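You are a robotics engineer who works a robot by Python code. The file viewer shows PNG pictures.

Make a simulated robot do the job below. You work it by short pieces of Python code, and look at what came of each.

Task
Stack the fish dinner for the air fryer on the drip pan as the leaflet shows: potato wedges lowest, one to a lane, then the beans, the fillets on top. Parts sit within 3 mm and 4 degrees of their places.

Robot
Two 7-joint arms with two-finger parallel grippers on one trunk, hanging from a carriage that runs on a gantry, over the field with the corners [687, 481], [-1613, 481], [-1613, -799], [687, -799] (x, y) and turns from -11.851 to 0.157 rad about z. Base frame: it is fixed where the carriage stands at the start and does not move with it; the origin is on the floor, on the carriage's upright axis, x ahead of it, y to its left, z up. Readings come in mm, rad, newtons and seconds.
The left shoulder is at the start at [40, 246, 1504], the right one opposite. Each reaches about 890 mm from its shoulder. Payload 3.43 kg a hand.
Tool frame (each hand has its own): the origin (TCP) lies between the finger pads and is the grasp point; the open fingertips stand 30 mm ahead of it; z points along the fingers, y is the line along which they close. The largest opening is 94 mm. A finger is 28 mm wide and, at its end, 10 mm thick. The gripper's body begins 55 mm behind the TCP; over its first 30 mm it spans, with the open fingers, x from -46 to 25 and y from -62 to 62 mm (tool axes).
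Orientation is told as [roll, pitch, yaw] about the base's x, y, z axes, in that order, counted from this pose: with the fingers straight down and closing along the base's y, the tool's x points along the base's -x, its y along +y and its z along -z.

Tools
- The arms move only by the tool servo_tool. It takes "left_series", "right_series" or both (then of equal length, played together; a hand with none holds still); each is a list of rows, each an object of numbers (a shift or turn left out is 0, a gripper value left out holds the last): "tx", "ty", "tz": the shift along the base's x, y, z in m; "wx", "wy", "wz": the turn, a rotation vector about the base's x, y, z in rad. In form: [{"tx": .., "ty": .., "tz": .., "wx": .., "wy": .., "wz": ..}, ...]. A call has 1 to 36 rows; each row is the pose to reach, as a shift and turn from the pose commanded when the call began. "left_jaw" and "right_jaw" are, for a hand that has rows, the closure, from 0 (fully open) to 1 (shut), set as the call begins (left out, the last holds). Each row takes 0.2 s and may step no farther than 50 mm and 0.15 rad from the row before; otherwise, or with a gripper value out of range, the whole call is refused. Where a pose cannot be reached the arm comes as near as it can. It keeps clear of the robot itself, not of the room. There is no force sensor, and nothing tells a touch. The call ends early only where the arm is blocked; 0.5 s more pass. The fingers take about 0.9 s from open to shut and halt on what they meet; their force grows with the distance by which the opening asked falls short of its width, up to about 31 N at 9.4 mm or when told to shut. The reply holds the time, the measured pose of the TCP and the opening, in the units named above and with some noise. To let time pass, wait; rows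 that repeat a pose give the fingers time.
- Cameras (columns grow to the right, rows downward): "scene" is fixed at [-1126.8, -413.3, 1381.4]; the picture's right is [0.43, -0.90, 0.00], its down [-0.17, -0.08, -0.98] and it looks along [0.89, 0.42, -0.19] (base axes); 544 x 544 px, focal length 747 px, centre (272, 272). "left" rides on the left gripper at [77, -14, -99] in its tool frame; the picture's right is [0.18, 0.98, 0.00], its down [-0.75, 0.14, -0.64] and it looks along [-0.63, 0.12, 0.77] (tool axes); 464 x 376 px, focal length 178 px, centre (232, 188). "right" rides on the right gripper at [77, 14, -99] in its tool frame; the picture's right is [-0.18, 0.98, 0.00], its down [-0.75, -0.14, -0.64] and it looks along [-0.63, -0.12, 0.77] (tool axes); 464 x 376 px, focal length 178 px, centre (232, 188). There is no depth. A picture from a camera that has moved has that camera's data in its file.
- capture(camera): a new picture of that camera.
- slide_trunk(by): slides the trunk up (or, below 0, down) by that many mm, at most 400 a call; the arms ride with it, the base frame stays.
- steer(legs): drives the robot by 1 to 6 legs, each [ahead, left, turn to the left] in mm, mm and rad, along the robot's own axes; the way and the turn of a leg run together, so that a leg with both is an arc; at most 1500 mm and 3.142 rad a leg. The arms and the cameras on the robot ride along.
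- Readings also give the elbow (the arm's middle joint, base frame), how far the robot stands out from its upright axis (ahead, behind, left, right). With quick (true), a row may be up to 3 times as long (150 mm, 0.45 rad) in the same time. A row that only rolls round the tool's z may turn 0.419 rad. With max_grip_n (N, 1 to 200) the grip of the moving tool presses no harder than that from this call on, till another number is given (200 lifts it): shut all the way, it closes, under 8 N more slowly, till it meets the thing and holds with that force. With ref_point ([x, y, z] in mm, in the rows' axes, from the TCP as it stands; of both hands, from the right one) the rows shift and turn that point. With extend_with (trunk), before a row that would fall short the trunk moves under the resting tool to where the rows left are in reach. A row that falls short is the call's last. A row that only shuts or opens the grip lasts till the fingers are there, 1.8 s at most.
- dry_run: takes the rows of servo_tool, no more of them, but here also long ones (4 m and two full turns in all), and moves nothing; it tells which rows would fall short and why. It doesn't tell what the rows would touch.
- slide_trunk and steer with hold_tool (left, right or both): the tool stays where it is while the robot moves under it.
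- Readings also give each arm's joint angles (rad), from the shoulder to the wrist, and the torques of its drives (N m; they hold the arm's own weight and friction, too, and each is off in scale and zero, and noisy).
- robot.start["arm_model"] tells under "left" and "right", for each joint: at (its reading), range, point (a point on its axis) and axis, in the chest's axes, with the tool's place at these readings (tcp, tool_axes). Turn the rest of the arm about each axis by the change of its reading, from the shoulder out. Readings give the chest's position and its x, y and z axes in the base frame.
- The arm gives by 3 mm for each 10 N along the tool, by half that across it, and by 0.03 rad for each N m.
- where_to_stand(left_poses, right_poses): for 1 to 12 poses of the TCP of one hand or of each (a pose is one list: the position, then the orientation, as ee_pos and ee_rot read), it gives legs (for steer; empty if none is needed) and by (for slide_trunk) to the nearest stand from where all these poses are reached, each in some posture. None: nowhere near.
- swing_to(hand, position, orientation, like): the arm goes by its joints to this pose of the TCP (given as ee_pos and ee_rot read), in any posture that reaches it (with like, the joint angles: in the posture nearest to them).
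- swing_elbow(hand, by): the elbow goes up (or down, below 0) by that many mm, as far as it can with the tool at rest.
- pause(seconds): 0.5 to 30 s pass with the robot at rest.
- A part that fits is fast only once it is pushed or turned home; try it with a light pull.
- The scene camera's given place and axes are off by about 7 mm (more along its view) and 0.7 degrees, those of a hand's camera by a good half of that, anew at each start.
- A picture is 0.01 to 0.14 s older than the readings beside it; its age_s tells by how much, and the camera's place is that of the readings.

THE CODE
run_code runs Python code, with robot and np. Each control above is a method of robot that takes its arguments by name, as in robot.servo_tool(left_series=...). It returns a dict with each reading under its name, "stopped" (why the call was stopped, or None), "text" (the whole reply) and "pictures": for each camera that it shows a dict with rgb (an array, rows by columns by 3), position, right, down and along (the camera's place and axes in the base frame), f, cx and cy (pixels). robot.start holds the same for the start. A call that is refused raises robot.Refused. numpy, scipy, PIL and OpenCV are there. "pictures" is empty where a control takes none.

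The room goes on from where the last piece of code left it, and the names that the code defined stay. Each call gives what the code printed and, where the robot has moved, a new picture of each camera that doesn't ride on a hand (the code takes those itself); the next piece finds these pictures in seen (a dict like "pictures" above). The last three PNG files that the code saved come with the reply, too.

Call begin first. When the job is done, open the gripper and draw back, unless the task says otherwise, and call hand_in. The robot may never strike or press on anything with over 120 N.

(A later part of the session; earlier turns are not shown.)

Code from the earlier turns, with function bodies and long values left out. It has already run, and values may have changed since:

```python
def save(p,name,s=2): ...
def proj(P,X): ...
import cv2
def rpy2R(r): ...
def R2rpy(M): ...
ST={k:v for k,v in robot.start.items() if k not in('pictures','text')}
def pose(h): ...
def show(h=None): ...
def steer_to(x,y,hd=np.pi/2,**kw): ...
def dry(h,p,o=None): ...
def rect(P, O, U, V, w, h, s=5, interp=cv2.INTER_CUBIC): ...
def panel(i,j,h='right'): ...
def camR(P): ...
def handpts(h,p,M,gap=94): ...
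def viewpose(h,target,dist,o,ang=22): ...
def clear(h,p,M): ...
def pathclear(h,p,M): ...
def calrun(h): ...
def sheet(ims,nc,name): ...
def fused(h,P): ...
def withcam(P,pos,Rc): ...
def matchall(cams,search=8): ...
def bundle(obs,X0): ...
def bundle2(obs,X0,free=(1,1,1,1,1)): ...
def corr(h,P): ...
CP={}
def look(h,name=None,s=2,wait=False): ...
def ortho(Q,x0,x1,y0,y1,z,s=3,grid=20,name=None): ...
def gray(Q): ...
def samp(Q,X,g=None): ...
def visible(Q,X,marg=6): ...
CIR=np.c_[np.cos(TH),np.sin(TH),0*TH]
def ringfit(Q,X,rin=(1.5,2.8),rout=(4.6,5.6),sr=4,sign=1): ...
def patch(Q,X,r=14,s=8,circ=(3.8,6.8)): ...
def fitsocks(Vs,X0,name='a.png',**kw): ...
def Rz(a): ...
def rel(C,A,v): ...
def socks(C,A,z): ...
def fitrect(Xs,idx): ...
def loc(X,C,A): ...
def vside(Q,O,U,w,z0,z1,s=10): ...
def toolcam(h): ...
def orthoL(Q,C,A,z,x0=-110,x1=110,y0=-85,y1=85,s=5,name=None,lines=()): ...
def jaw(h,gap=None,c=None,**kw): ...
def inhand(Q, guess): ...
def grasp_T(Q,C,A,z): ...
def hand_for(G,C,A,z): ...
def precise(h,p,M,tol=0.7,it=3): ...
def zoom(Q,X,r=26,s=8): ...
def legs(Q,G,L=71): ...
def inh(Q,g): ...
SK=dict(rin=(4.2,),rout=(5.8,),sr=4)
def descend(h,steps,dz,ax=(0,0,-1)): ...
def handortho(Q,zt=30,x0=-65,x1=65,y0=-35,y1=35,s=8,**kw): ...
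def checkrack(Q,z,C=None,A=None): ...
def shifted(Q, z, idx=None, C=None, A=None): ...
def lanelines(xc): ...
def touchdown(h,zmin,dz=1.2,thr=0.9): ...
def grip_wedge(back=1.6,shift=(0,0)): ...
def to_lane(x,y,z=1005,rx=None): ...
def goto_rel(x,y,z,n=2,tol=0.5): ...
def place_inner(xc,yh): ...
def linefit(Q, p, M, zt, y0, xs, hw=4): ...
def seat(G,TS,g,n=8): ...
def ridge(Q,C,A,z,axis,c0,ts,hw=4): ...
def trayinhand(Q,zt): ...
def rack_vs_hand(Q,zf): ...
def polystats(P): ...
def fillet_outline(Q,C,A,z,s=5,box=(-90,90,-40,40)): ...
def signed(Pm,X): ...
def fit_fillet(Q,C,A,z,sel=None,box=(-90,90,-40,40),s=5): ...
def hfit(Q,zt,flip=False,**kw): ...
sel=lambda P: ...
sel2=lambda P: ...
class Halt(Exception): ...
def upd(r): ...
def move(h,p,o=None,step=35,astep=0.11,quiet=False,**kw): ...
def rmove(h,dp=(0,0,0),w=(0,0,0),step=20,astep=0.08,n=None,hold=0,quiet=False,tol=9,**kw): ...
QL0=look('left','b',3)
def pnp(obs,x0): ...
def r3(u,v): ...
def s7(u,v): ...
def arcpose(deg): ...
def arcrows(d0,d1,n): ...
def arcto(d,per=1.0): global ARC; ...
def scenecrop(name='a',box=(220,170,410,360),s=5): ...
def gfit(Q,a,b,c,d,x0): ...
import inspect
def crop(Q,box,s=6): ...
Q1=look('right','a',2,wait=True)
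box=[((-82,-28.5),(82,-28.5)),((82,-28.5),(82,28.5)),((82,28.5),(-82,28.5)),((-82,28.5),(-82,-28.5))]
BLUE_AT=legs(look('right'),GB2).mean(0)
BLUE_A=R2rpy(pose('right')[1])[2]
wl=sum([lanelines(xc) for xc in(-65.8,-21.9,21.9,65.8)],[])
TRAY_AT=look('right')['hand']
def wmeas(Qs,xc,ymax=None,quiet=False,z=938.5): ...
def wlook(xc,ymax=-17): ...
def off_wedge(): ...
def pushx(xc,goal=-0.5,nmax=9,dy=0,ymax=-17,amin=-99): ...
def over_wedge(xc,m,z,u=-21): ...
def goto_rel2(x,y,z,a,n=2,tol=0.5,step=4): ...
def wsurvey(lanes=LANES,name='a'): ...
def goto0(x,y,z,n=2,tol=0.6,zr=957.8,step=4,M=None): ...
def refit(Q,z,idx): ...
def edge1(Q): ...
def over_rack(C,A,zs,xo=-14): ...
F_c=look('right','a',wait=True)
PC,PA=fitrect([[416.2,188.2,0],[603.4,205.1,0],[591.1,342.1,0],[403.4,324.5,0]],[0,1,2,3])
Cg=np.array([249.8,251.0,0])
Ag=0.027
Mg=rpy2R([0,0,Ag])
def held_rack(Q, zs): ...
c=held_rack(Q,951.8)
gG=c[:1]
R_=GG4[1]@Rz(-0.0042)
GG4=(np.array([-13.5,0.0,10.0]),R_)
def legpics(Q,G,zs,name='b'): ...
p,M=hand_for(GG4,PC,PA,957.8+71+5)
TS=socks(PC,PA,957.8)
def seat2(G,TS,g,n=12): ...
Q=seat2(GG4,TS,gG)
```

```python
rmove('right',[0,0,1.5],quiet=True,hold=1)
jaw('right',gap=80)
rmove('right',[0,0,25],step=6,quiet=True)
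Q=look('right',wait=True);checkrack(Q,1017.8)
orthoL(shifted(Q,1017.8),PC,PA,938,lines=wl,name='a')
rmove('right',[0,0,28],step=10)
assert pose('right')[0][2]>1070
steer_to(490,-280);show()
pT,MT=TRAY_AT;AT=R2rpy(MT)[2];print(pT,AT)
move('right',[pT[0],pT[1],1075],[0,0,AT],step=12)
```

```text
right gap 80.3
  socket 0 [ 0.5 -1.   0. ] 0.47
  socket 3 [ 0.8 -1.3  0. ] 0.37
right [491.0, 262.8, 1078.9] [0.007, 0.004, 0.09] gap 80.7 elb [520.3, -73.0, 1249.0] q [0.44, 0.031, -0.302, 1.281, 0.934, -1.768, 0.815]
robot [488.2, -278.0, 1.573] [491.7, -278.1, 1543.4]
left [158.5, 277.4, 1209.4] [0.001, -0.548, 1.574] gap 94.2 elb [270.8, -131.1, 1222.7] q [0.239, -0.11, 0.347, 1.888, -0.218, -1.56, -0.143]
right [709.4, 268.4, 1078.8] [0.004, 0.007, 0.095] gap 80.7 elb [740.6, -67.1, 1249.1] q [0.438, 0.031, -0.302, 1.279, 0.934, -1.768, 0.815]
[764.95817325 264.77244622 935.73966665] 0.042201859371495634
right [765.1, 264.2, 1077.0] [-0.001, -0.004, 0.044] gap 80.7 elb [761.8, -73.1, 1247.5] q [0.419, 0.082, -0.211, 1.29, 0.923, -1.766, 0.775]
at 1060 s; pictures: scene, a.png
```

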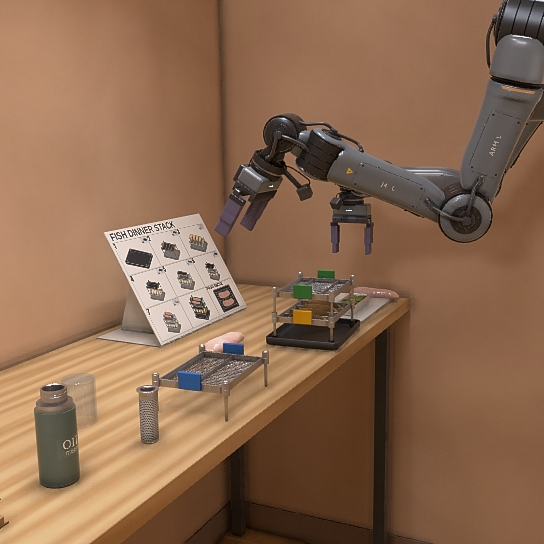

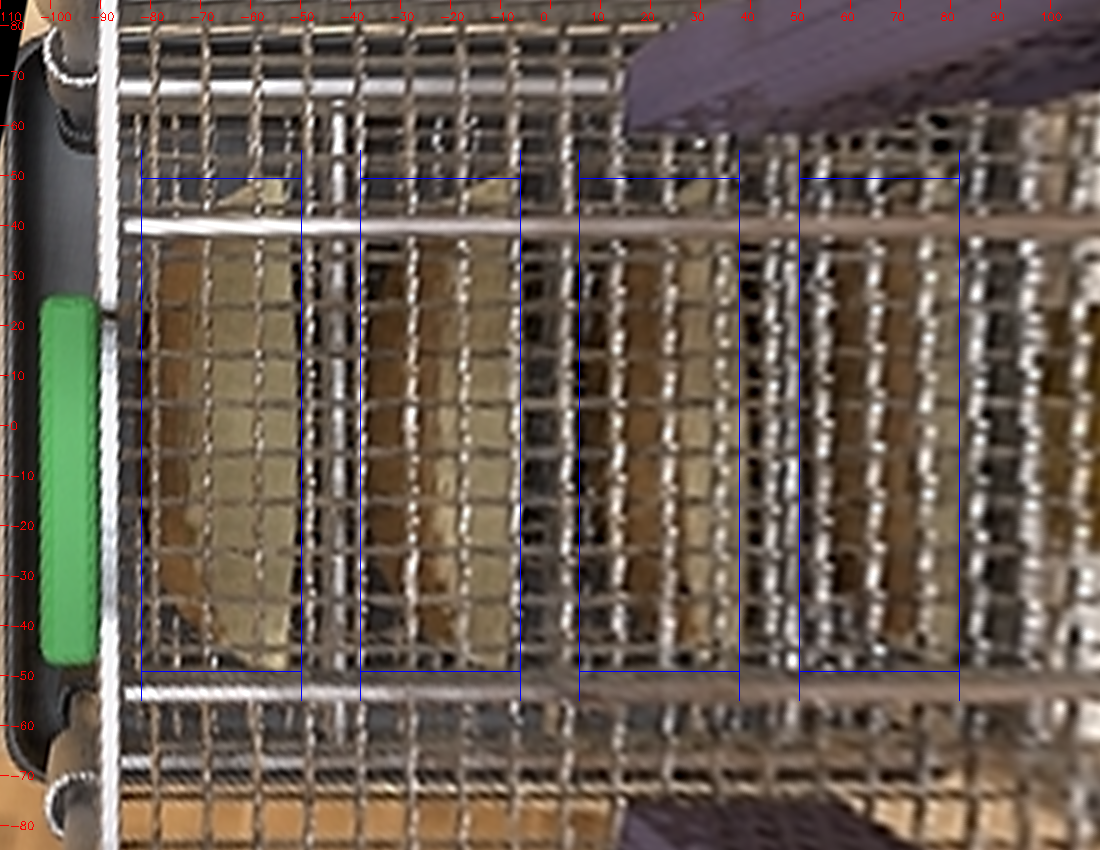

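```python
MT0=rpy2R([0,0,AT])
move('right',[pT[0],pT[1],960],MT0,step=14)
Q=precise('right',np.array([pT[0],pT[1],955]),MT0,it=2)
trayinhand(Q,Q['hand'][0][2]-917.3)
handortho(Q,zt=Q['hand'][0][2]-917.3,x0=-100,x1=100,y0=-45,y1=45,s=6,lines=box,name='a')
```

```text
right [766.5, 264.9, 958.8] [0.006, 0.003, 0.044] gap 80.7 elb [704.4, -61.8, 1255.7] q [0.461, -0.115, 0.157, 0.923, 0.693, -1.302, 0.761]
Traceback (most recent call last):
  File "code165", line 3, in <module>
    Q=precise('right',np.array([pT[0],pT[1],955]),MT0,it=2)
  File "code46", line 7, in precise
    Q=look(h,wait=(i==0));p1,M1=Q['hand'];dp=p-p1;w=Ro.from_matrix(M@M1.T).as_rotvec()
  File "code31", line 10, in look
    Q=corr(h,cap(h))
  File "code31", line 6, in corr
    p,M=fused(h,P);Q=withcam(P,p+M@MT[h][0],M@MT[h][1]);Q['hand']=(p,M);Q['h']=h;return Q
                                   ~~^^^
IndexError: only integers, slices (`:`), ellipsis (`...`), numpy.newaxis (`None`) and integer or boolean arrays are valid indices
at 1062 s; pictures: scene
```

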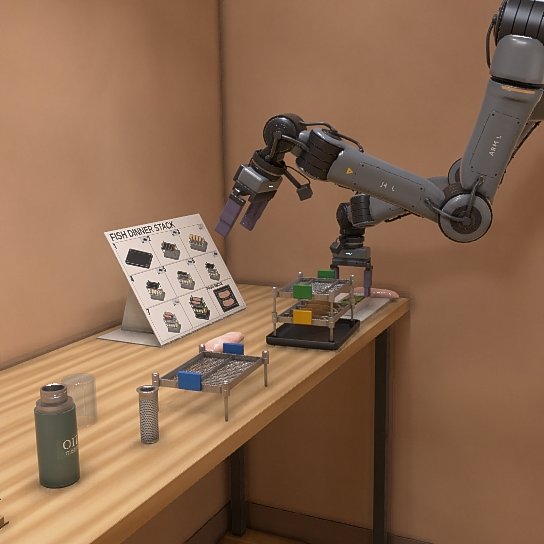

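```python
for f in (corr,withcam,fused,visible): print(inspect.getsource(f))
import types
used=set()
for n,f in list(globals().items()):
    if isinstance(f,types.FunctionType) and f.__code__.co_filename.startswith('code'):
        def names(c):
            s=set(c.co_names)
            for k in c.co_consts:
                if isinstance(k,types.CodeType): s|=names(k)
            return s
        used|={x for x in names(f.__code__) if x in globals() and not callable(globals()[x]) and not isinstance(globals()[x],types.ModuleType)}
print(sorted(used))
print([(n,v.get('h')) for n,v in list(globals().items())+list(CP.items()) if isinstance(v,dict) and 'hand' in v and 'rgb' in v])
```

```text
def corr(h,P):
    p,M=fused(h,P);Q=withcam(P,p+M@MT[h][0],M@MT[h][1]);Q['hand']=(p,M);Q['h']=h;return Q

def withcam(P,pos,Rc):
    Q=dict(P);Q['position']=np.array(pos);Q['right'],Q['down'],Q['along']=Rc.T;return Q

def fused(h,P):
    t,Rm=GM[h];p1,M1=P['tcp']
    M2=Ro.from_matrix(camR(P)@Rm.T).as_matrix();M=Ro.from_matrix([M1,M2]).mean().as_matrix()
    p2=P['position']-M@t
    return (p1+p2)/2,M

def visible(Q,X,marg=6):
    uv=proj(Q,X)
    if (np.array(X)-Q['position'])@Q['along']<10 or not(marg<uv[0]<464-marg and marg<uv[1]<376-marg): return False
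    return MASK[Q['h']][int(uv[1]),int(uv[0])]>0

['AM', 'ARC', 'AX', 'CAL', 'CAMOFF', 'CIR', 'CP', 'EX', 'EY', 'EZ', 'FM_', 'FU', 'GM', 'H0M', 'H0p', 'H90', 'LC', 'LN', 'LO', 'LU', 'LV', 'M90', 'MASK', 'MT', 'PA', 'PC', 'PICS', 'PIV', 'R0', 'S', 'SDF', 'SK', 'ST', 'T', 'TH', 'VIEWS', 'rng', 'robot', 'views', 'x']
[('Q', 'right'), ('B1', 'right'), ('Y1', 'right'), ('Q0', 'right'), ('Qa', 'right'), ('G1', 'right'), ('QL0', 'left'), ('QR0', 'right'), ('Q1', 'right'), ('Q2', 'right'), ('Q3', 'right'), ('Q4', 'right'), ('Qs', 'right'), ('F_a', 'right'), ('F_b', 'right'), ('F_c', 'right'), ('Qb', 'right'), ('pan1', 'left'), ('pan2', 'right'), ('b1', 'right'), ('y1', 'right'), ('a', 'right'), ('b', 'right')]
at 1062 s; pictures: none, as the robot has not moved
```

```python
def _mt(Q):
    p,M=Q['hand'];return M.T@(Q['position']-p),M.T@np.array([Q['right'],Q['down'],Q['along']]).T
MT={'right':_mt(F_c),'left':_mt(QL0)}
print(MT['right'],_mt(Q1)[0],np.abs(_mt(Q1)[1]-MT['right'][1]).max(),MT['left'][0])
Q=precise('right',np.array([pT[0],pT[1],955]),MT0,it=2)
trayinhand(Q,Q['hand'][0][2]-917.3)
handortho(Q,zt=Q['hand'][0][2]-917.3,x0=-100,x1=100,y0=-45,y1=45,s=6,lines=box,name='a')
```

```text
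(array([  79.24154496,   15.97291262, -103.98484407]), array([[-1.82178842e-01, -7.50168420e-01, -6.35655733e-01],
       [ 9.83265145e-01, -1.38515114e-01, -1.18335190e-01],
       [ 7.23396156e-04, -6.46576295e-01,  7.62848984e-01]])) [  79.24154496   15.97291262 -103.98484407] 5.551115123125783e-16 [  79.38635438  -15.92672984 -103.43897206]
err [-0.   0.2 -0. ] [-0.002  -0.0021  0.0015]
[(np.float64(0.0033), np.float64(-26.74), np.float64(0.04)), (np.float64(0.0023), np.float64(28.93), np.float64(0.04))] [(np.float64(-0.0052), np.float64(-79.99), np.float64(0.01))]
at 1064 s; pictures: scene, a.png
```

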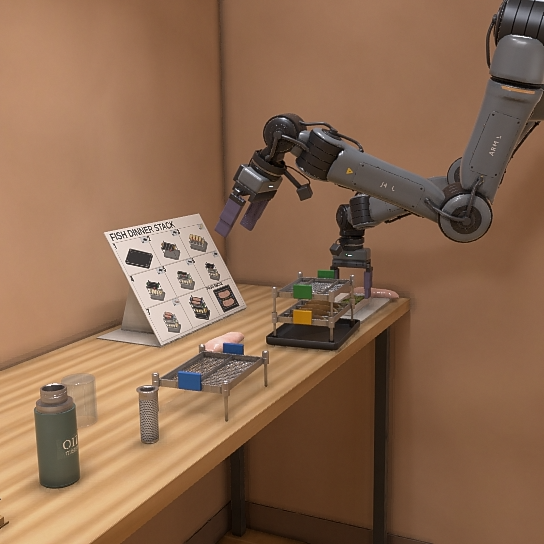

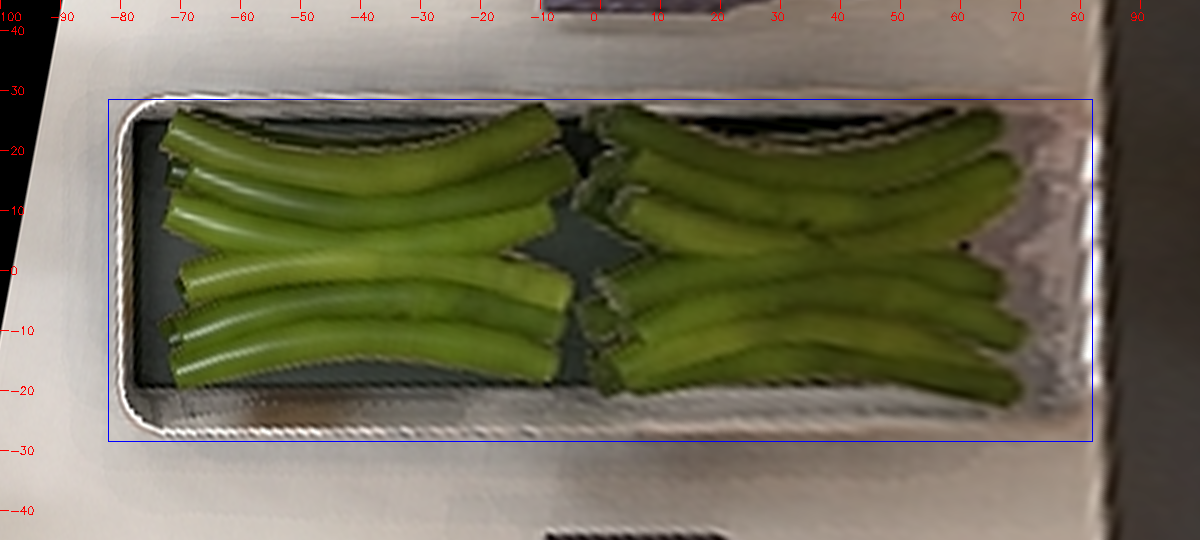

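```python
rmove('right',Rz(AT)@[1.2,1.0,-19.5],step=5,quiet=True)
Q=look('right',wait=True);trayinhand(Q,Q['hand'][0][2]-917.3)
jaw('right',c=1.0,max_grip_n=12);upd(robot.pause(seconds=0.6));print(ST['right_finger_gap'])
Q=look('right');ZT=Q['hand'][0][2]-917.3;print(ZT);trayinhand(Q,ZT)
rmove('right',[0,0,8],step=2,quiet=True);rmove('right',[0,0,150],step=14)
Q=look('right','a',wait=True);trayinhand(Q,ZT)
```

```text
[(np.float64(0.005), np.float64(-27.93), np.float64(0.03)), (np.float64(0.0952), np.float64(33.31), np.float64(0.99))] [(np.float64(-0.0057), np.float64(-80.56), np.float64(0.0))]
right gap 57.4
57.4
18.575998982467695
[(np.float64(0.0075), np.float64(-27.36), np.float64(0.03)), (np.float64(0.0052), np.float64(28.36), np.float64(0.14))] [(np.float64(-0.0072), np.float64(-80.39), np.float64(0.02))]
right [766.2, 265.4, 1093.4] [-0.006, 0.004, 0.037] gap 57.4 elb [770.3, -64.9, 1254.4] q [0.44, 0.117, -0.255, 1.316, 0.958, -1.836, 0.778]
[(np.float64(0.0039), np.float64(-27.55), np.float64(0.03)), (np.float64(0.0047), np.float64(30.64), np.float64(0.03))] [(np.float64(-0.0076), np.float64(-80.39), np.float64(0.0))]
at 1073 s; pictures: scene, a.png
```

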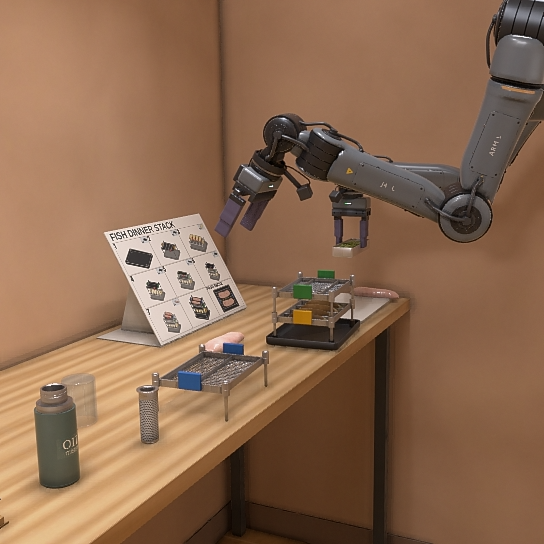

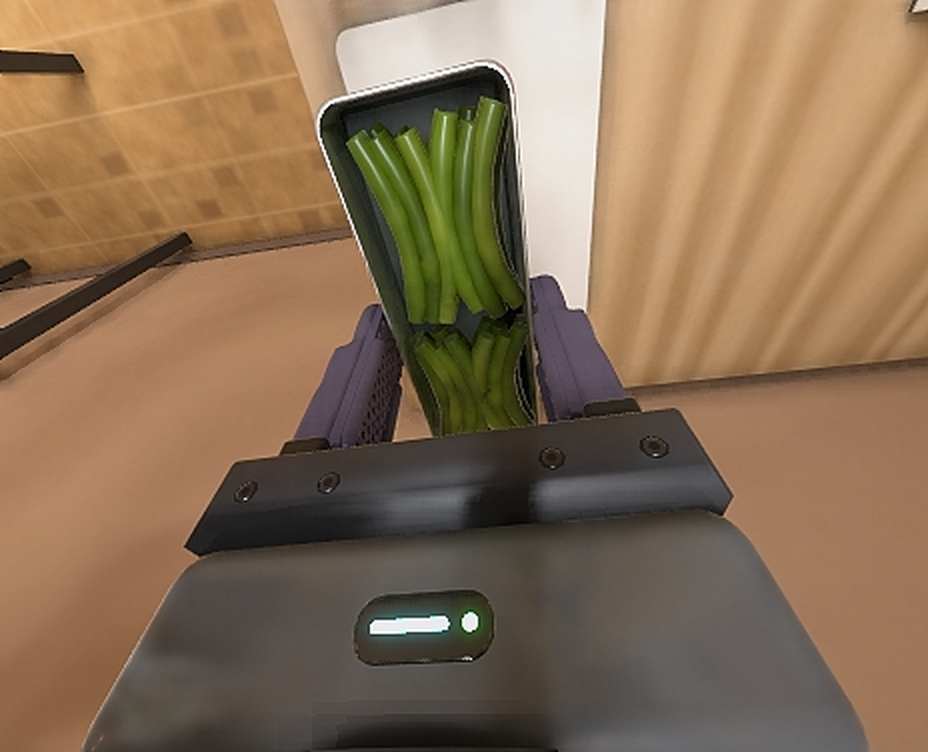

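```python
steer_to(262,-280);show()
Mt=rpy2R([0,0,PA-0.005])
move('right',rel(PC,PA,[-0.7,-0.4,1085]),Mt,step=8,astep=0.03,quiet=True)
Q=goto0(-0.7,-0.4,1066,zr=1017.8,M=Mt,n=2)
Q=goto0(-0.7,-0.4,1054,zr=1017.8,M=Mt,n=2)
def traycheck(Q,z):
    a=[ridge(Q,PC,PA,z,0,y,np.arange(-66,-20,8),hw=2) for y in(-28,28)];e=ridge(Q,PC,PA,z,1,-81,np.arange(-16,17,8),hw=3)
    f=[ridge(Q,PC,PA,1008.6,0,y,np.arange(-80,-10,8),hw=2.5) for y in(-64.1,64.1)];g=ridge(Q,PC,PA,1008.6,1,-89.1,np.array([-55,-47,-39,39,47,55]),hw=2.5)
    print('tray',np.round(a,3).tolist(),np.round(e,3),'\nframe',np.round(f,3).tolist(),np.round(g,3))
traycheck(Q,Q['hand'][0][2]-ZT);save(Q,'a.png')
```

```text
robot [259.4, -277.6, 1.569] [260.5, -280.9, 1545.1]
left [-71.1, 275.5, 1209.7] [0.001, -0.548, 1.574] gap 94.2 elb [42.1, -133.1, 1221.3] q [0.239, -0.11, 0.347, 1.888, -0.218, -1.56, -0.143]
right [535.1, 263.3, 1092.1] [-0.006, 0.004, 0.037] gap 57.4 elb [541.2, -73.9, 1251.3] q [0.44, 0.117, -0.255, 1.314, 0.958, -1.834, 0.777]
  socket 0 [-0.4 -1.7  0. ] 0.44
[-9.0000e-01 -3.0000e-01  1.0663e+03] [ 0.  -0.2 -0. ] [22.8, -1.67, 1.35, 7.41, -0.17, 0.13, 0.02]
  socket 0 [-0.3 -0.1  0. ] 0.59
[ 1.0000e-01 -5.0000e-01  1.0533e+03] [-0.2  0.1  0.4] [22.62, -1.35, 0.86, 7.37, -0.17, 0.16, 0.02]
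tray [[0.004, -28.15, 0.03], [-0.016, 27.82, 0.46]] [-8.000e-03 -8.031e+01  1.000e-02] 
frame [[-0.002, -63.63, 0.12], [-0.001, 63.52, 0.08]] [-3.000e-03 -8.931e+01  1.000e-02]
at 1085 s; pictures: scene, a.png
```

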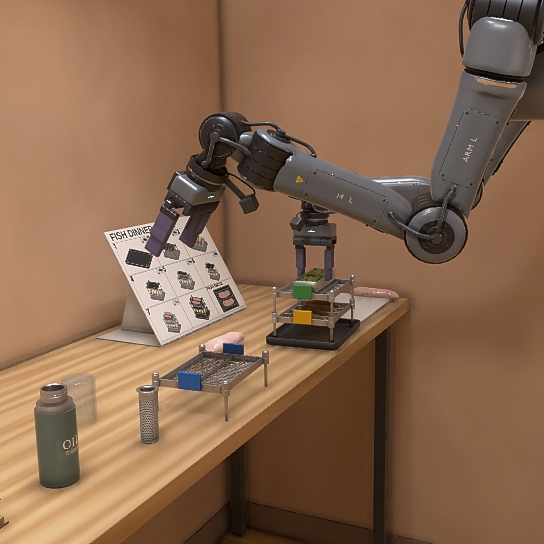

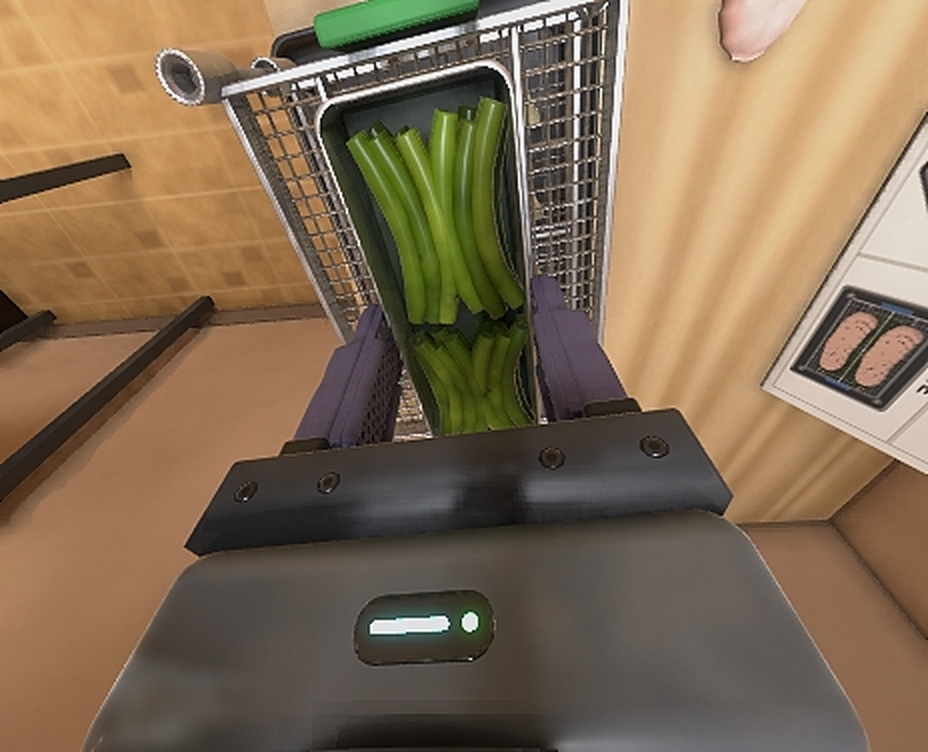

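```python
rmove('right',Rz(PA)@[-0.7,0,-6],[0,0,-0.004],step=2,quiet=True,hold=1)
Q=touchdown('right',1040.5,dz=1.2,thr=0.8)
rmove('right',[0,0,1.2],quiet=True,hold=1)
Q=shifted(look('right'),1017.8);traycheck(Q,1025)
jaw('right',gap=76)
rmove('right',[0,0,30],step=6,quiet=True)
Q=shifted(look('right',wait=True),1017.8);traycheck(Q,1025);ims=[orthoL(Q,PC,PA,1025,-110,110,-50,50,s=5,lines=box)]
move('right',rel(PC,PA,[110,0,1075]),[0,0,PA],step=20,quiet=True)
Q=shifted(look('right',wait=True),1017.8);ims.append(orthoL(Q,PC,PA,1025,-110,110,-50,50,s=5,lines=box));sheet(ims,1,'a.png')
print([ridge(Q,PC,PA,1025,0,y,np.arange(10,70,8),hw=2) for y in(-28,28)],ridge(Q,PC,PA,1025,1,81,np.arange(-16,17,8),hw=3),ridge(Q,PC,PA,1008.6,1,89.1,np.array([-55,-47,-39,39,47,55]),hw=2.5));checkrack(Q,1017.8)
```

```text
1045.1 [ 502.4  263.7 1046.2] [1.17 0.26]
1043.9 [ 501.9  263.6 1045. ] [1.09 0.16]
1042.7 [ 501.9  263.5 1044.6] [0.81 0.26]
1041.5 [ 502.5  262.7 1042.9] [0.98 0.36]
1040.3 [ 502.1  264.5 1041.9] [2.65 0.97]
tray [[-0.007, -27.26, 0.03], [-0.017, 28.3, 0.5]] [ 2.000e-03 -8.173e+01  1.000e-02] 
frame [[-0.003, -63.7, 0.07], [-0.003, 62.66, 0.11]] [-2.000e-03 -8.935e+01  2.000e-02]
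right gap 75.7
tray [[-0.004, -27.15, 0.05], [-0.014, 28.74, 0.23]] [ 2.000e-03 -8.189e+01  1.000e-02] 
frame [[-0.0, -63.93, 0.09], [0.0, 63.68, 0.16]] [-3.000e-03 -8.956e+01  2.000e-02]
[(np.float64(-0.0036), np.float64(-26.89), np.float64(0.01)), (np.float64(-0.0027), np.float64(28.85), np.float64(0.03))] (np.float64(0.0027), np.float64(82.25), np.float64(0.03)) (np.float64(-0.0034), np.float64(89.09), np.float64(0.08))
  socket 1 [0.  0.1 0. ] 0.36
  socket 2 [ 0.1 -0.1  0. ] 0.34
at 1095 s; pictures: scene, a.png
```

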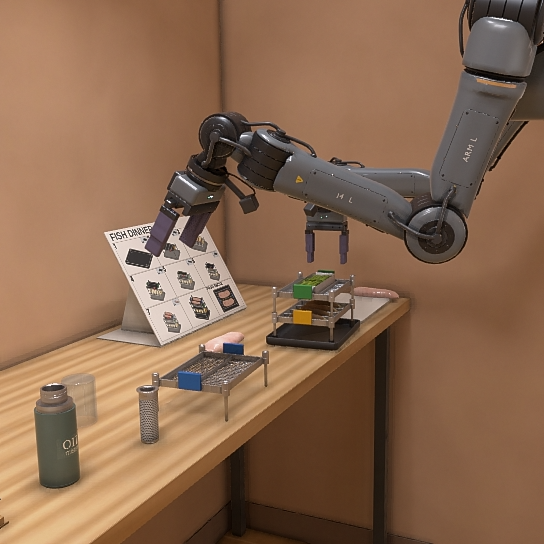

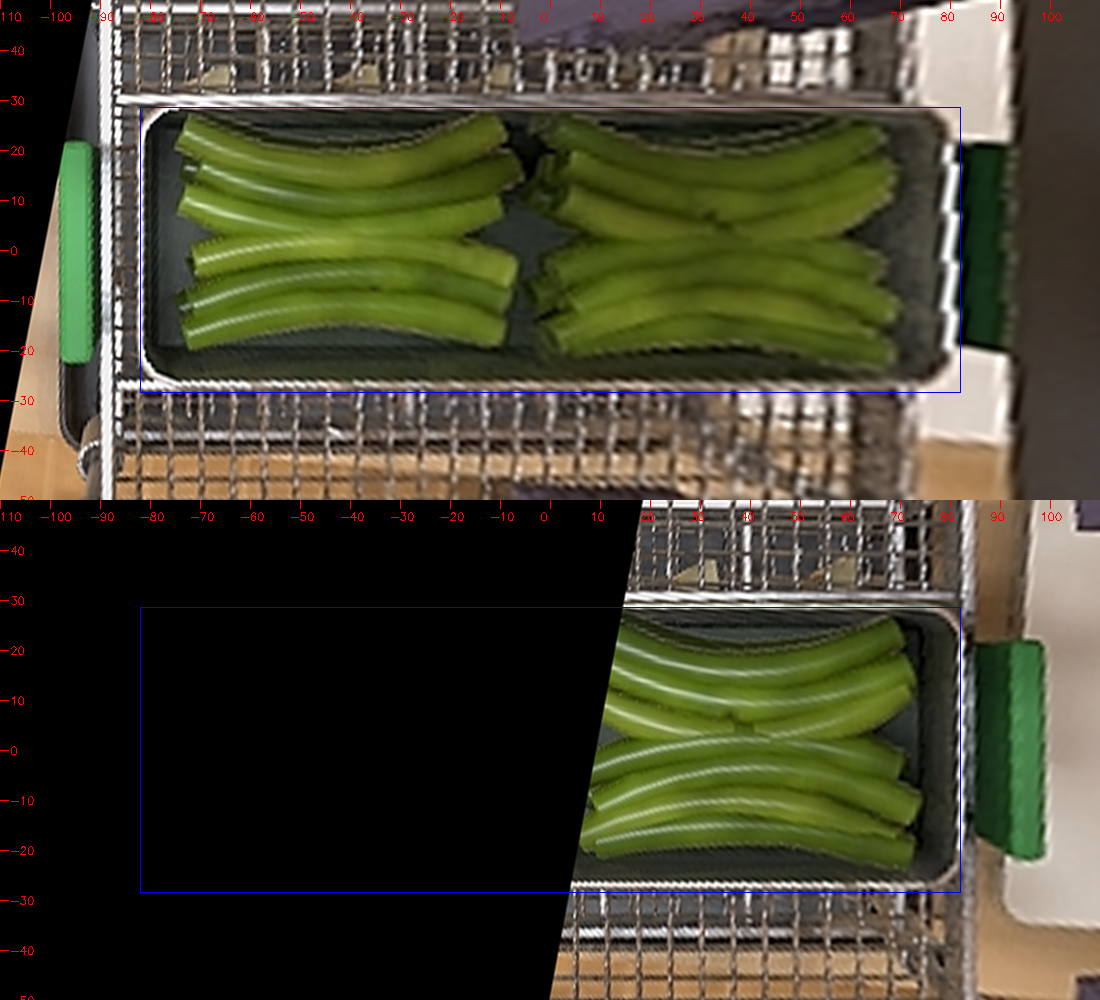

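```python
Va=look('right');move('right',rel(PC,PA,[-15,0,1075]),[0,0,PA],step=20,quiet=True);Vb=look('right',wait=True)
X=socks(PC,PA,1017.8);Xs=[ringfit(Vb,X[0],**SK)[0],ringfit(Va,X[1],**SK)[0],ringfit(Va,X[2],**SK)[0],ringfit(Vb,X[3],**SK)[0]]
GC,GA=fitrect(Xs,[0,1,2,3]);print(PC,PA)
jaw('right',gap=24)
steer_to(-215,-270);show()
Cb,Ab,Q=over_rack(BLUE_AT,BLUE_A,951.8,xo=-13);print(BLUE_AT,BLUE_A);print(ridge(Q,Cb,Ab,938.8,0,0,np.arange(-80,-30,8),hw=4));save(Q,'a.png')
```

```text
C [502.9 263.7] A 0.0939 res [[-0.4, -0.0], [-0.0, 0.3], [0.4, 0.1], [0.1, -0.3]]
[503.525 264.975   0.   ] 0.09170245583570766
right gap 23.7
robot [-211.7, -266.6, 1.563] [-211.2, -268.0, 1544.4]
left [-539.5, 291.8, 1209.2] [0.001, -0.55, 1.564] gap 94.2 elb [-427.4, -116.9, 1222.8] q [0.239, -0.11, 0.347, 1.888, -0.218, -1.56, -0.143]
right [22.6, 274.3, 1074.4] [0.001, -0.005, 0.083] gap 23.7 elb [41.6, -61.8, 1249.8] q [0.429, 0.044, -0.293, 1.281, 0.935, -1.761, 0.806]
[[1.8 0.1 0. ]
 [1.6 0.2 0. ]]
[(np.float64(0.0015), np.float64(-63.69), np.float64(0.03)), (np.float64(0.0012), np.float64(64.35), np.float64(0.11))]
[ 33.4 276.  951.8] 0.0854 0.0862
[ 31.68795577 275.61249291 880.86984799] 0.08399999999999999
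(np.float64(0.0018), np.float64(0.33), np.float64(0.05))
at 1106 s; pictures: scene, a.png
```

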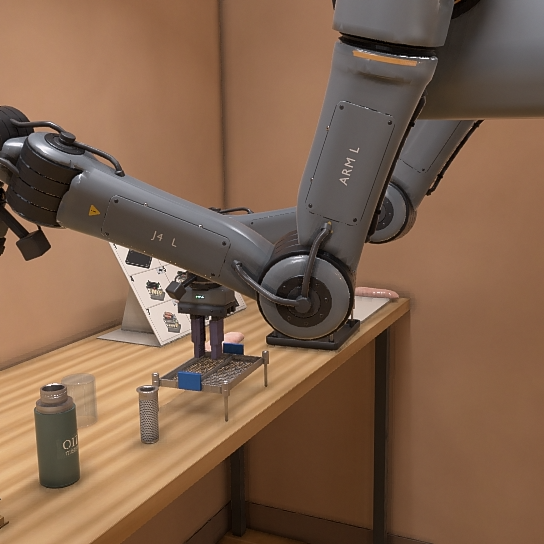

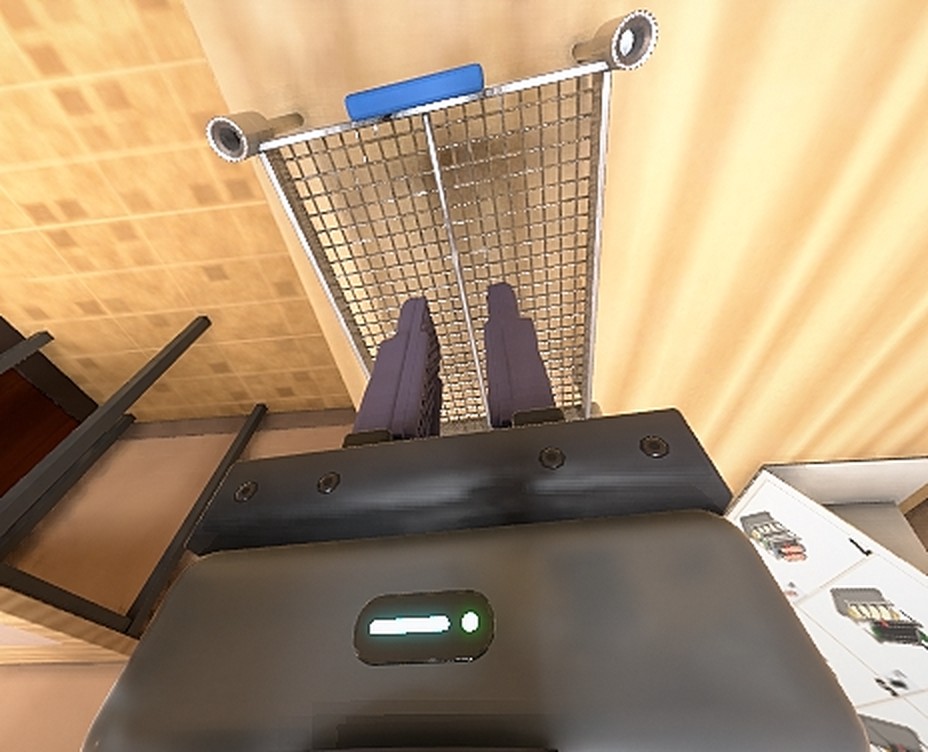

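```python
Mb=rpy2R([0,0,Ab])
Q=precise('right',rel(Cb,Ab,[-13,0.2,982]),Mb,it=2)
rmove('right',[0,0,-16],step=5,quiet=True)
Q=touchdown('right',959.5)
rmove('right',[0,0,2.0],quiet=True,hold=1)
jaw('right',c=1.0,max_grip_n=200);print(ST['right_finger_gap'])
Q=look('right');c=held_rack(Q,951.8);print(Q['hand'][0],R2rpy(Q['hand'][1]))
GB3=grasp_T(shifted(Q,951.8,C=Cb,A=Ab),Cb,Ab,951.8);print(GB3);gB=c[:1]
rmove('right',[0,0,10],step=2.5,quiet=True);print(inh(look('right'),gB))
rmove('right',[0,0,100],step=12);rmove('right',[0,0,56],step=8)
Q=look('right','a',wait=True);print(legs(Q,GB3).round(1),inh(Q,gB))
```

```text
err [1.5 0.5 0.7] [-0.0042  0.0021  0.0048]
963.9 [ 21.6 274.6 964.8] [-0.24 -0.13]
962.7 [ 21.5 275.2 964.3] [-0.42 -0.13]
961.5 [ 21.3 275.2 962.6] [ 0.12 -0.47]
960.3 [ 22.1 275.5 961. ] [-0.01 -0.26]
959.1 [ 22.1 275.8 960.7] [1.97 0.32]
no touch
right gap 2.6
2.6
sockets in hand [[82.35, -68.39, 10.36], [82.26, 68.4, 10.35]] [0.56, 0.2]
[(np.float64(0.0006), np.float64(-62.94), np.float64(0.04)), (np.float64(-0.012), np.float64(63.6), np.float64(0.09))] [(np.float64(-0.0005), np.float64(-77.69), np.float64(0.01))]
[ 21.69322477 274.89248886 962.1387299 ] [0.0049985  0.00707188 0.09010805]
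(array([-11.90801735,   0.05951074,  10.25520059]), array([[-0.99996733, -0.00391574,  0.00707182],
       [-0.00388044,  0.99997998,  0.00499835],
       [-0.00709125,  0.00497075, -0.9999625 ]]))
[[-0.2, -0.1, -0.0]]
right [22.4, 275.3, 1071.9] [0.006, 0.005, 0.092] gap 2.6 elb [38.0, -63.9, 1248.2] q [0.424, 0.031, -0.269, 1.278, 0.935, -1.747, 0.778]
right [21.6, 276.3, 1127.5] [0.005, 0.007, 0.093] gap 2.6 elb [68.8, -48.4, 1259.0] q [0.468, 0.141, -0.391, 1.407, 0.941, -1.941, 0.864]
[[ -54.   201.  1046. ]
 [ 133.3  217.4 1046.1]
 [ 121.2  354.9 1046.1]
 [ -66.1  338.4 1046. ]] [[-0.0, 0.0, 0.0]]
at 1120 s; pictures: scene, a.png
```

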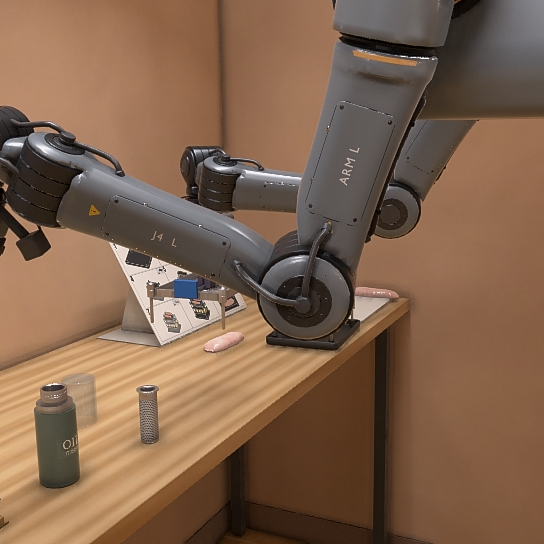

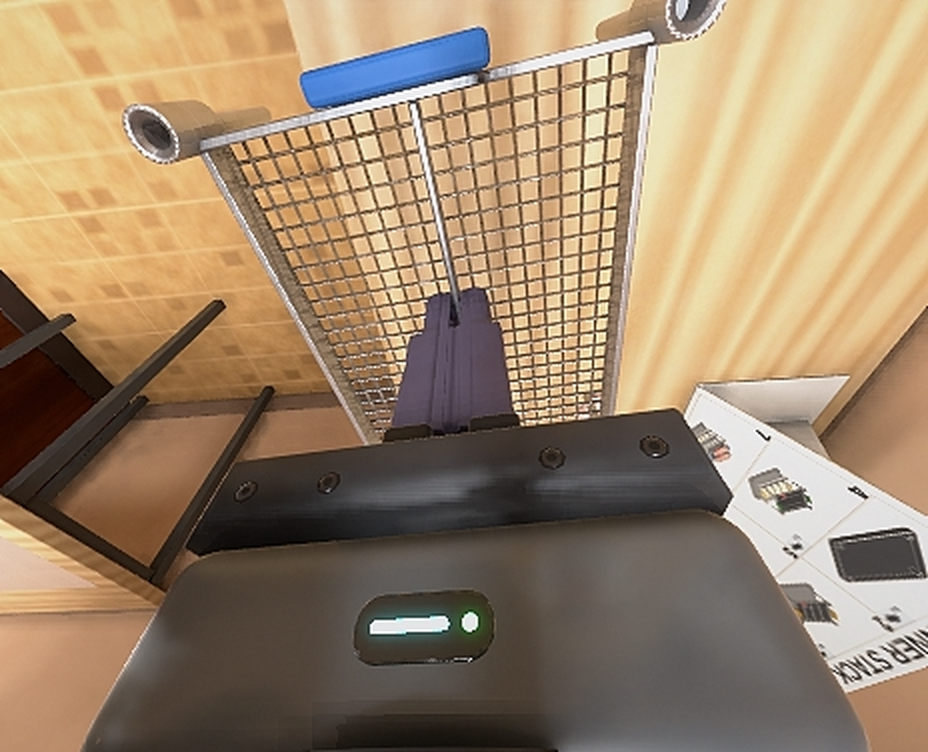

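```python
R_=GB3[1]@Rz(0.0039);print(R_.round(4));GB3=(np.array([-11.8,-0.1,10.4]),R_)
assert legs(Q,GB3)[:,2].min()>1042
PC=(GC*2+PC)/3;PA=(GA+PA)/2;print(PC,PA)
steer_to(268,-280);show()
p,M=hand_for(GB3,PC,PA,1017.8+71+22);move('right',p,M,step=6,astep=0.03)
p,M=hand_for(GB3,PC,PA,1017.8+71+5);Q=precise('right',p,M);print((legs(Q,GB3)-socks(PC,PA,1017.8)).round(1),inh(Q,gB))
legpics(Q,GB3,1017.8);scenecrop('c',box=(250,220,380,330),s=7)
```

```text
[[-1.     -0.      0.0071]
 [ 0.      1.      0.005 ]
 [-0.0071  0.005  -1.    ]]
[503.10833333 264.125        0.        ] 0.09277656652757829
robot [275.3, -279.0, 1.552] [276.7, -282.4, 1545.2]
left [-46.2, 280.9, 1209.9] [0.003, -0.547, 1.555] gap 94.2 elb [58.0, -130.8, 1225.6] q [0.239, -0.11, 0.347, 1.888, -0.218, -1.56, -0.143]
right [515.9, 259.6, 1127.9] [0.002, 0.001, 0.081] gap 2.6 elb [562.7, -68.6, 1256.7] q [0.469, 0.145, -0.396, 1.403, 0.939, -1.943, 0.869]
right [490.6, 261.2, 1121.0] [-0.001, -0.001, 0.091] gap 2.6 elb [545.7, -67.4, 1259.8] q [0.478, 0.103, -0.422, 1.37, 0.939, -1.915, 0.892]
err [-0.8 -0.2  0.4] [-0.0006  0.0073 -0.004 ]
[[-1.7  0.   6. ]
 [-1.6 -0.7  4.7]
 [-1.1 -0.7  4.7]
 [-1.1  0.1  6. ]] [[0.2, 0.1, 0.0]]
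at 1127 s; pictures: scene, b.png, c.png
```

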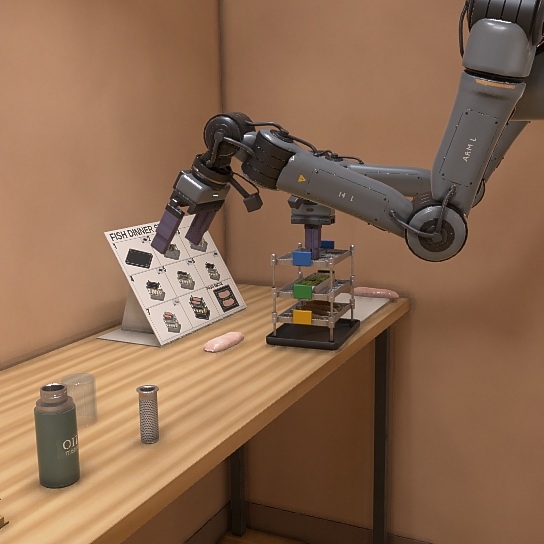

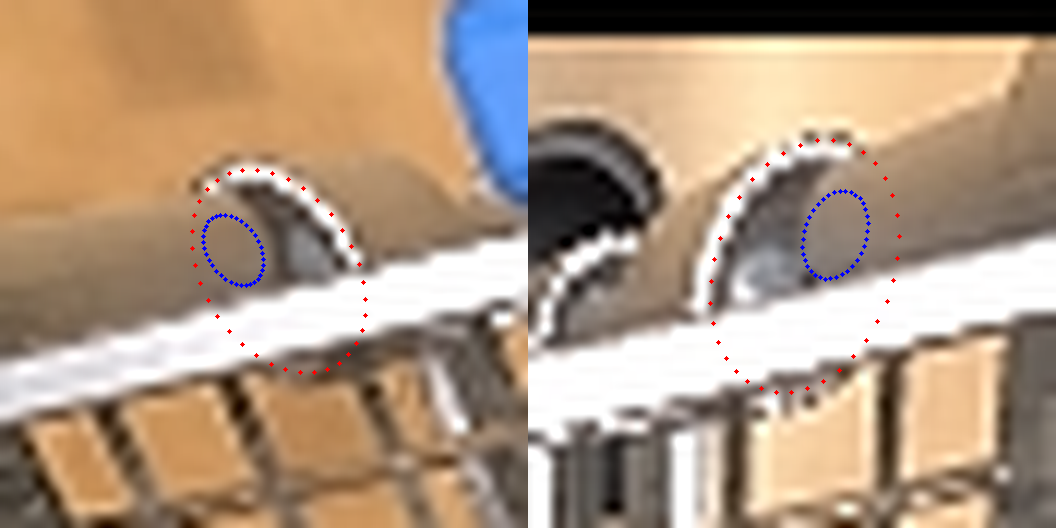

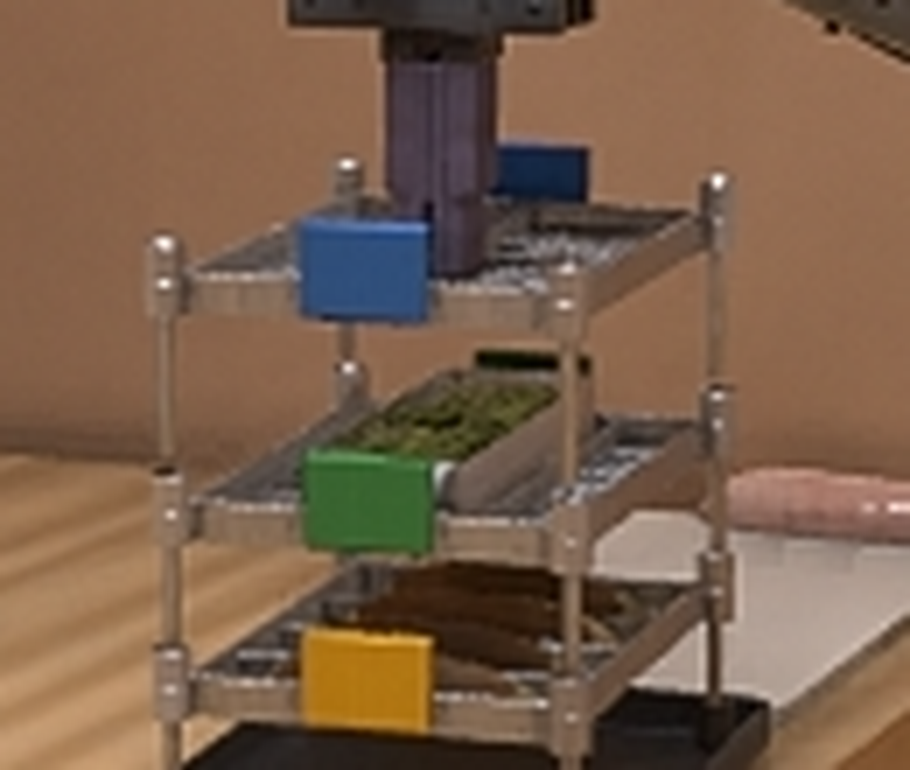

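```python
rmove('right',[0.9,0,-1.5],[0,-0.005,0.002],quiet=True,hold=1)
TS=socks(PC,PA,1017.8)
Q=seat2(GB3,TS,gB);scenecrop('c',box=(250,220,380,330),s=7)
```

```text
0 [-0.6  0.8 -0.7] [-0.9 -0.9 -0.6 -0.5] [[0.1, 0.1, 0.0]] [-1.19  0.19  0.47  0.09 -0.11]
1 [-0.2  0.7 -3. ] [-3.4 -2.8 -2.7 -3.3] [[0.2, 0.0, 0.0]] [ 0.    1.45  0.7   0.16 -0.07]
2 [-0.1 -0.4 -5.7] [-6.1 -5.8 -5.4 -5.7] [[0.2, 0.0, 0.0]] [-0.13  1.24  0.16  0.2  -0.02]
3 [ 1.   0.7 -9. ] [-9.1 -8.9 -8.9 -9.1] [[0.1, 0.0, 0.0]] [ 0.16  0.06  0.36 -0.01  0.04]
4 [  0.6   0.1 -10.2] [-10.3 -10.1 -10.2 -10.4] [[0.1, 0.0, 0.0]] [-1.47  0.48  0.66  0.22  0.02]
5 [  0.7   0.  -10.9] [-10.9 -10.8 -10.9 -11. ] [[0.1, 0.0, 0.0]] [ 0.75  0.77  0.63  0.12 -0.1 ]
6 [  0.7   0.  -11. ] [-10.9 -10.8 -11.  -11.1] [[0.1, 0.0, 0.0]] [ 1.05  0.31  1.52  0.03 -0.07]
at 1133 s; pictures: scene, c.png
```

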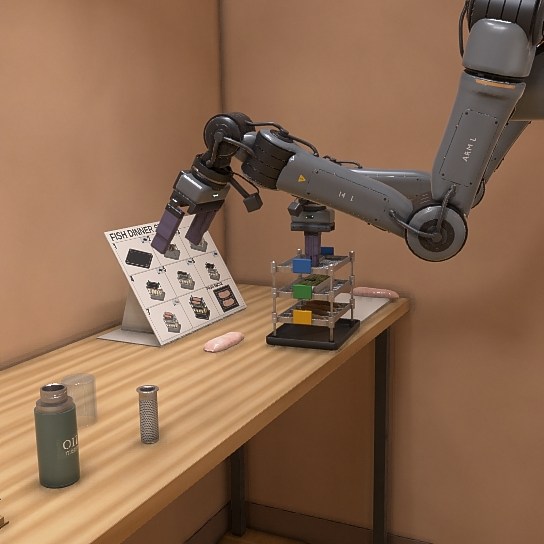

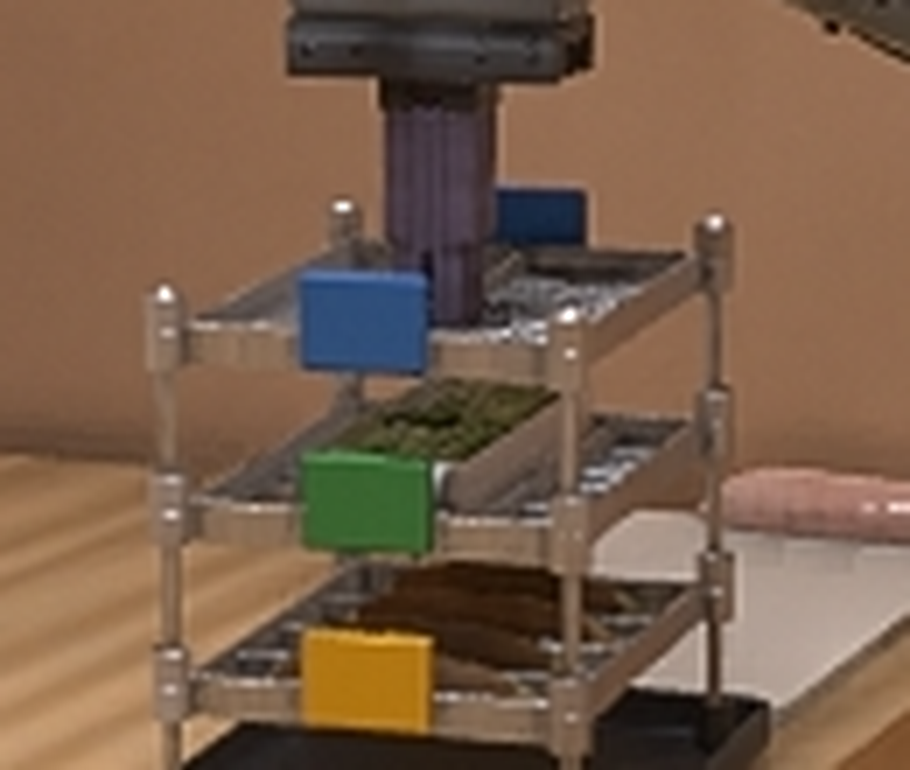

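```python
rmove('right',[0,0,1.2],quiet=True,hold=1)
jaw('right',gap=24)
rmove('right',[0,0,44],step=6)
jaw('right',gap=94)
Vb=look('right',wait=True)
move('right',rel(PC,PA,[110,0,1132]),[0,0,PA],step=20);Va=look('right',wait=True)
X=socks(PC,PA,1077.6);r=[ringfit(Vb,X[0],**SK),ringfit(Va,X[1],**SK),ringfit(Va,X[2],**SK),ringfit(Vb,X[3],**SK)];print(r)
BC,BA=fitrect([a for a,b in r],[0,1,2,3]);print(PC,PA)
ims=[orthoL(shifted(Q_,1077.6),PC,PA,1025,-110,110,-50,50,s=5,lines=box) for Q_ in(Vb,Va)];sheet(ims,1,'a.png')
```

```text
right gap 24.7
right [491.7, 264.3, 1132.4] [0.004, 0.006, 0.097] gap 24.7 elb [551.8, -61.7, 1259.1] q [0.489, 0.112, -0.422, 1.389, 0.927, -1.937, 0.897]
right gap 93.7
right [613.3, 274.0, 1129.9] [-0.001, -0.003, 0.091] gap 93.7 elb [583.2, -60.3, 1264.9] q [0.496, 0.187, -0.175, 1.321, 0.85, -1.897, 0.709]
[(array([ 417.00499877,  185.81325385, 1077.6       ]), np.float32(0.43766877)), (array([ 603.39647479,  204.63023716, 1077.6       ]), np.float32(0.39595008)), (array([ 589.71166789,  341.43674615, 1077.6       ]), np.float32(0.31307325)), (array([ 403.62019188,  323.31976284, 1077.6       ]), np.float32(0.52584565))]
C [503.43 263.8 ] A 0.0987 res [[0.3, -0.1], [-0.4, 0.2], [-0.5, -0.3], [0.5, 0.1]]
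[503.10833333 264.125        0.        ] 0.09277656652757829
at 1142 s; pictures: scene, a.png
```

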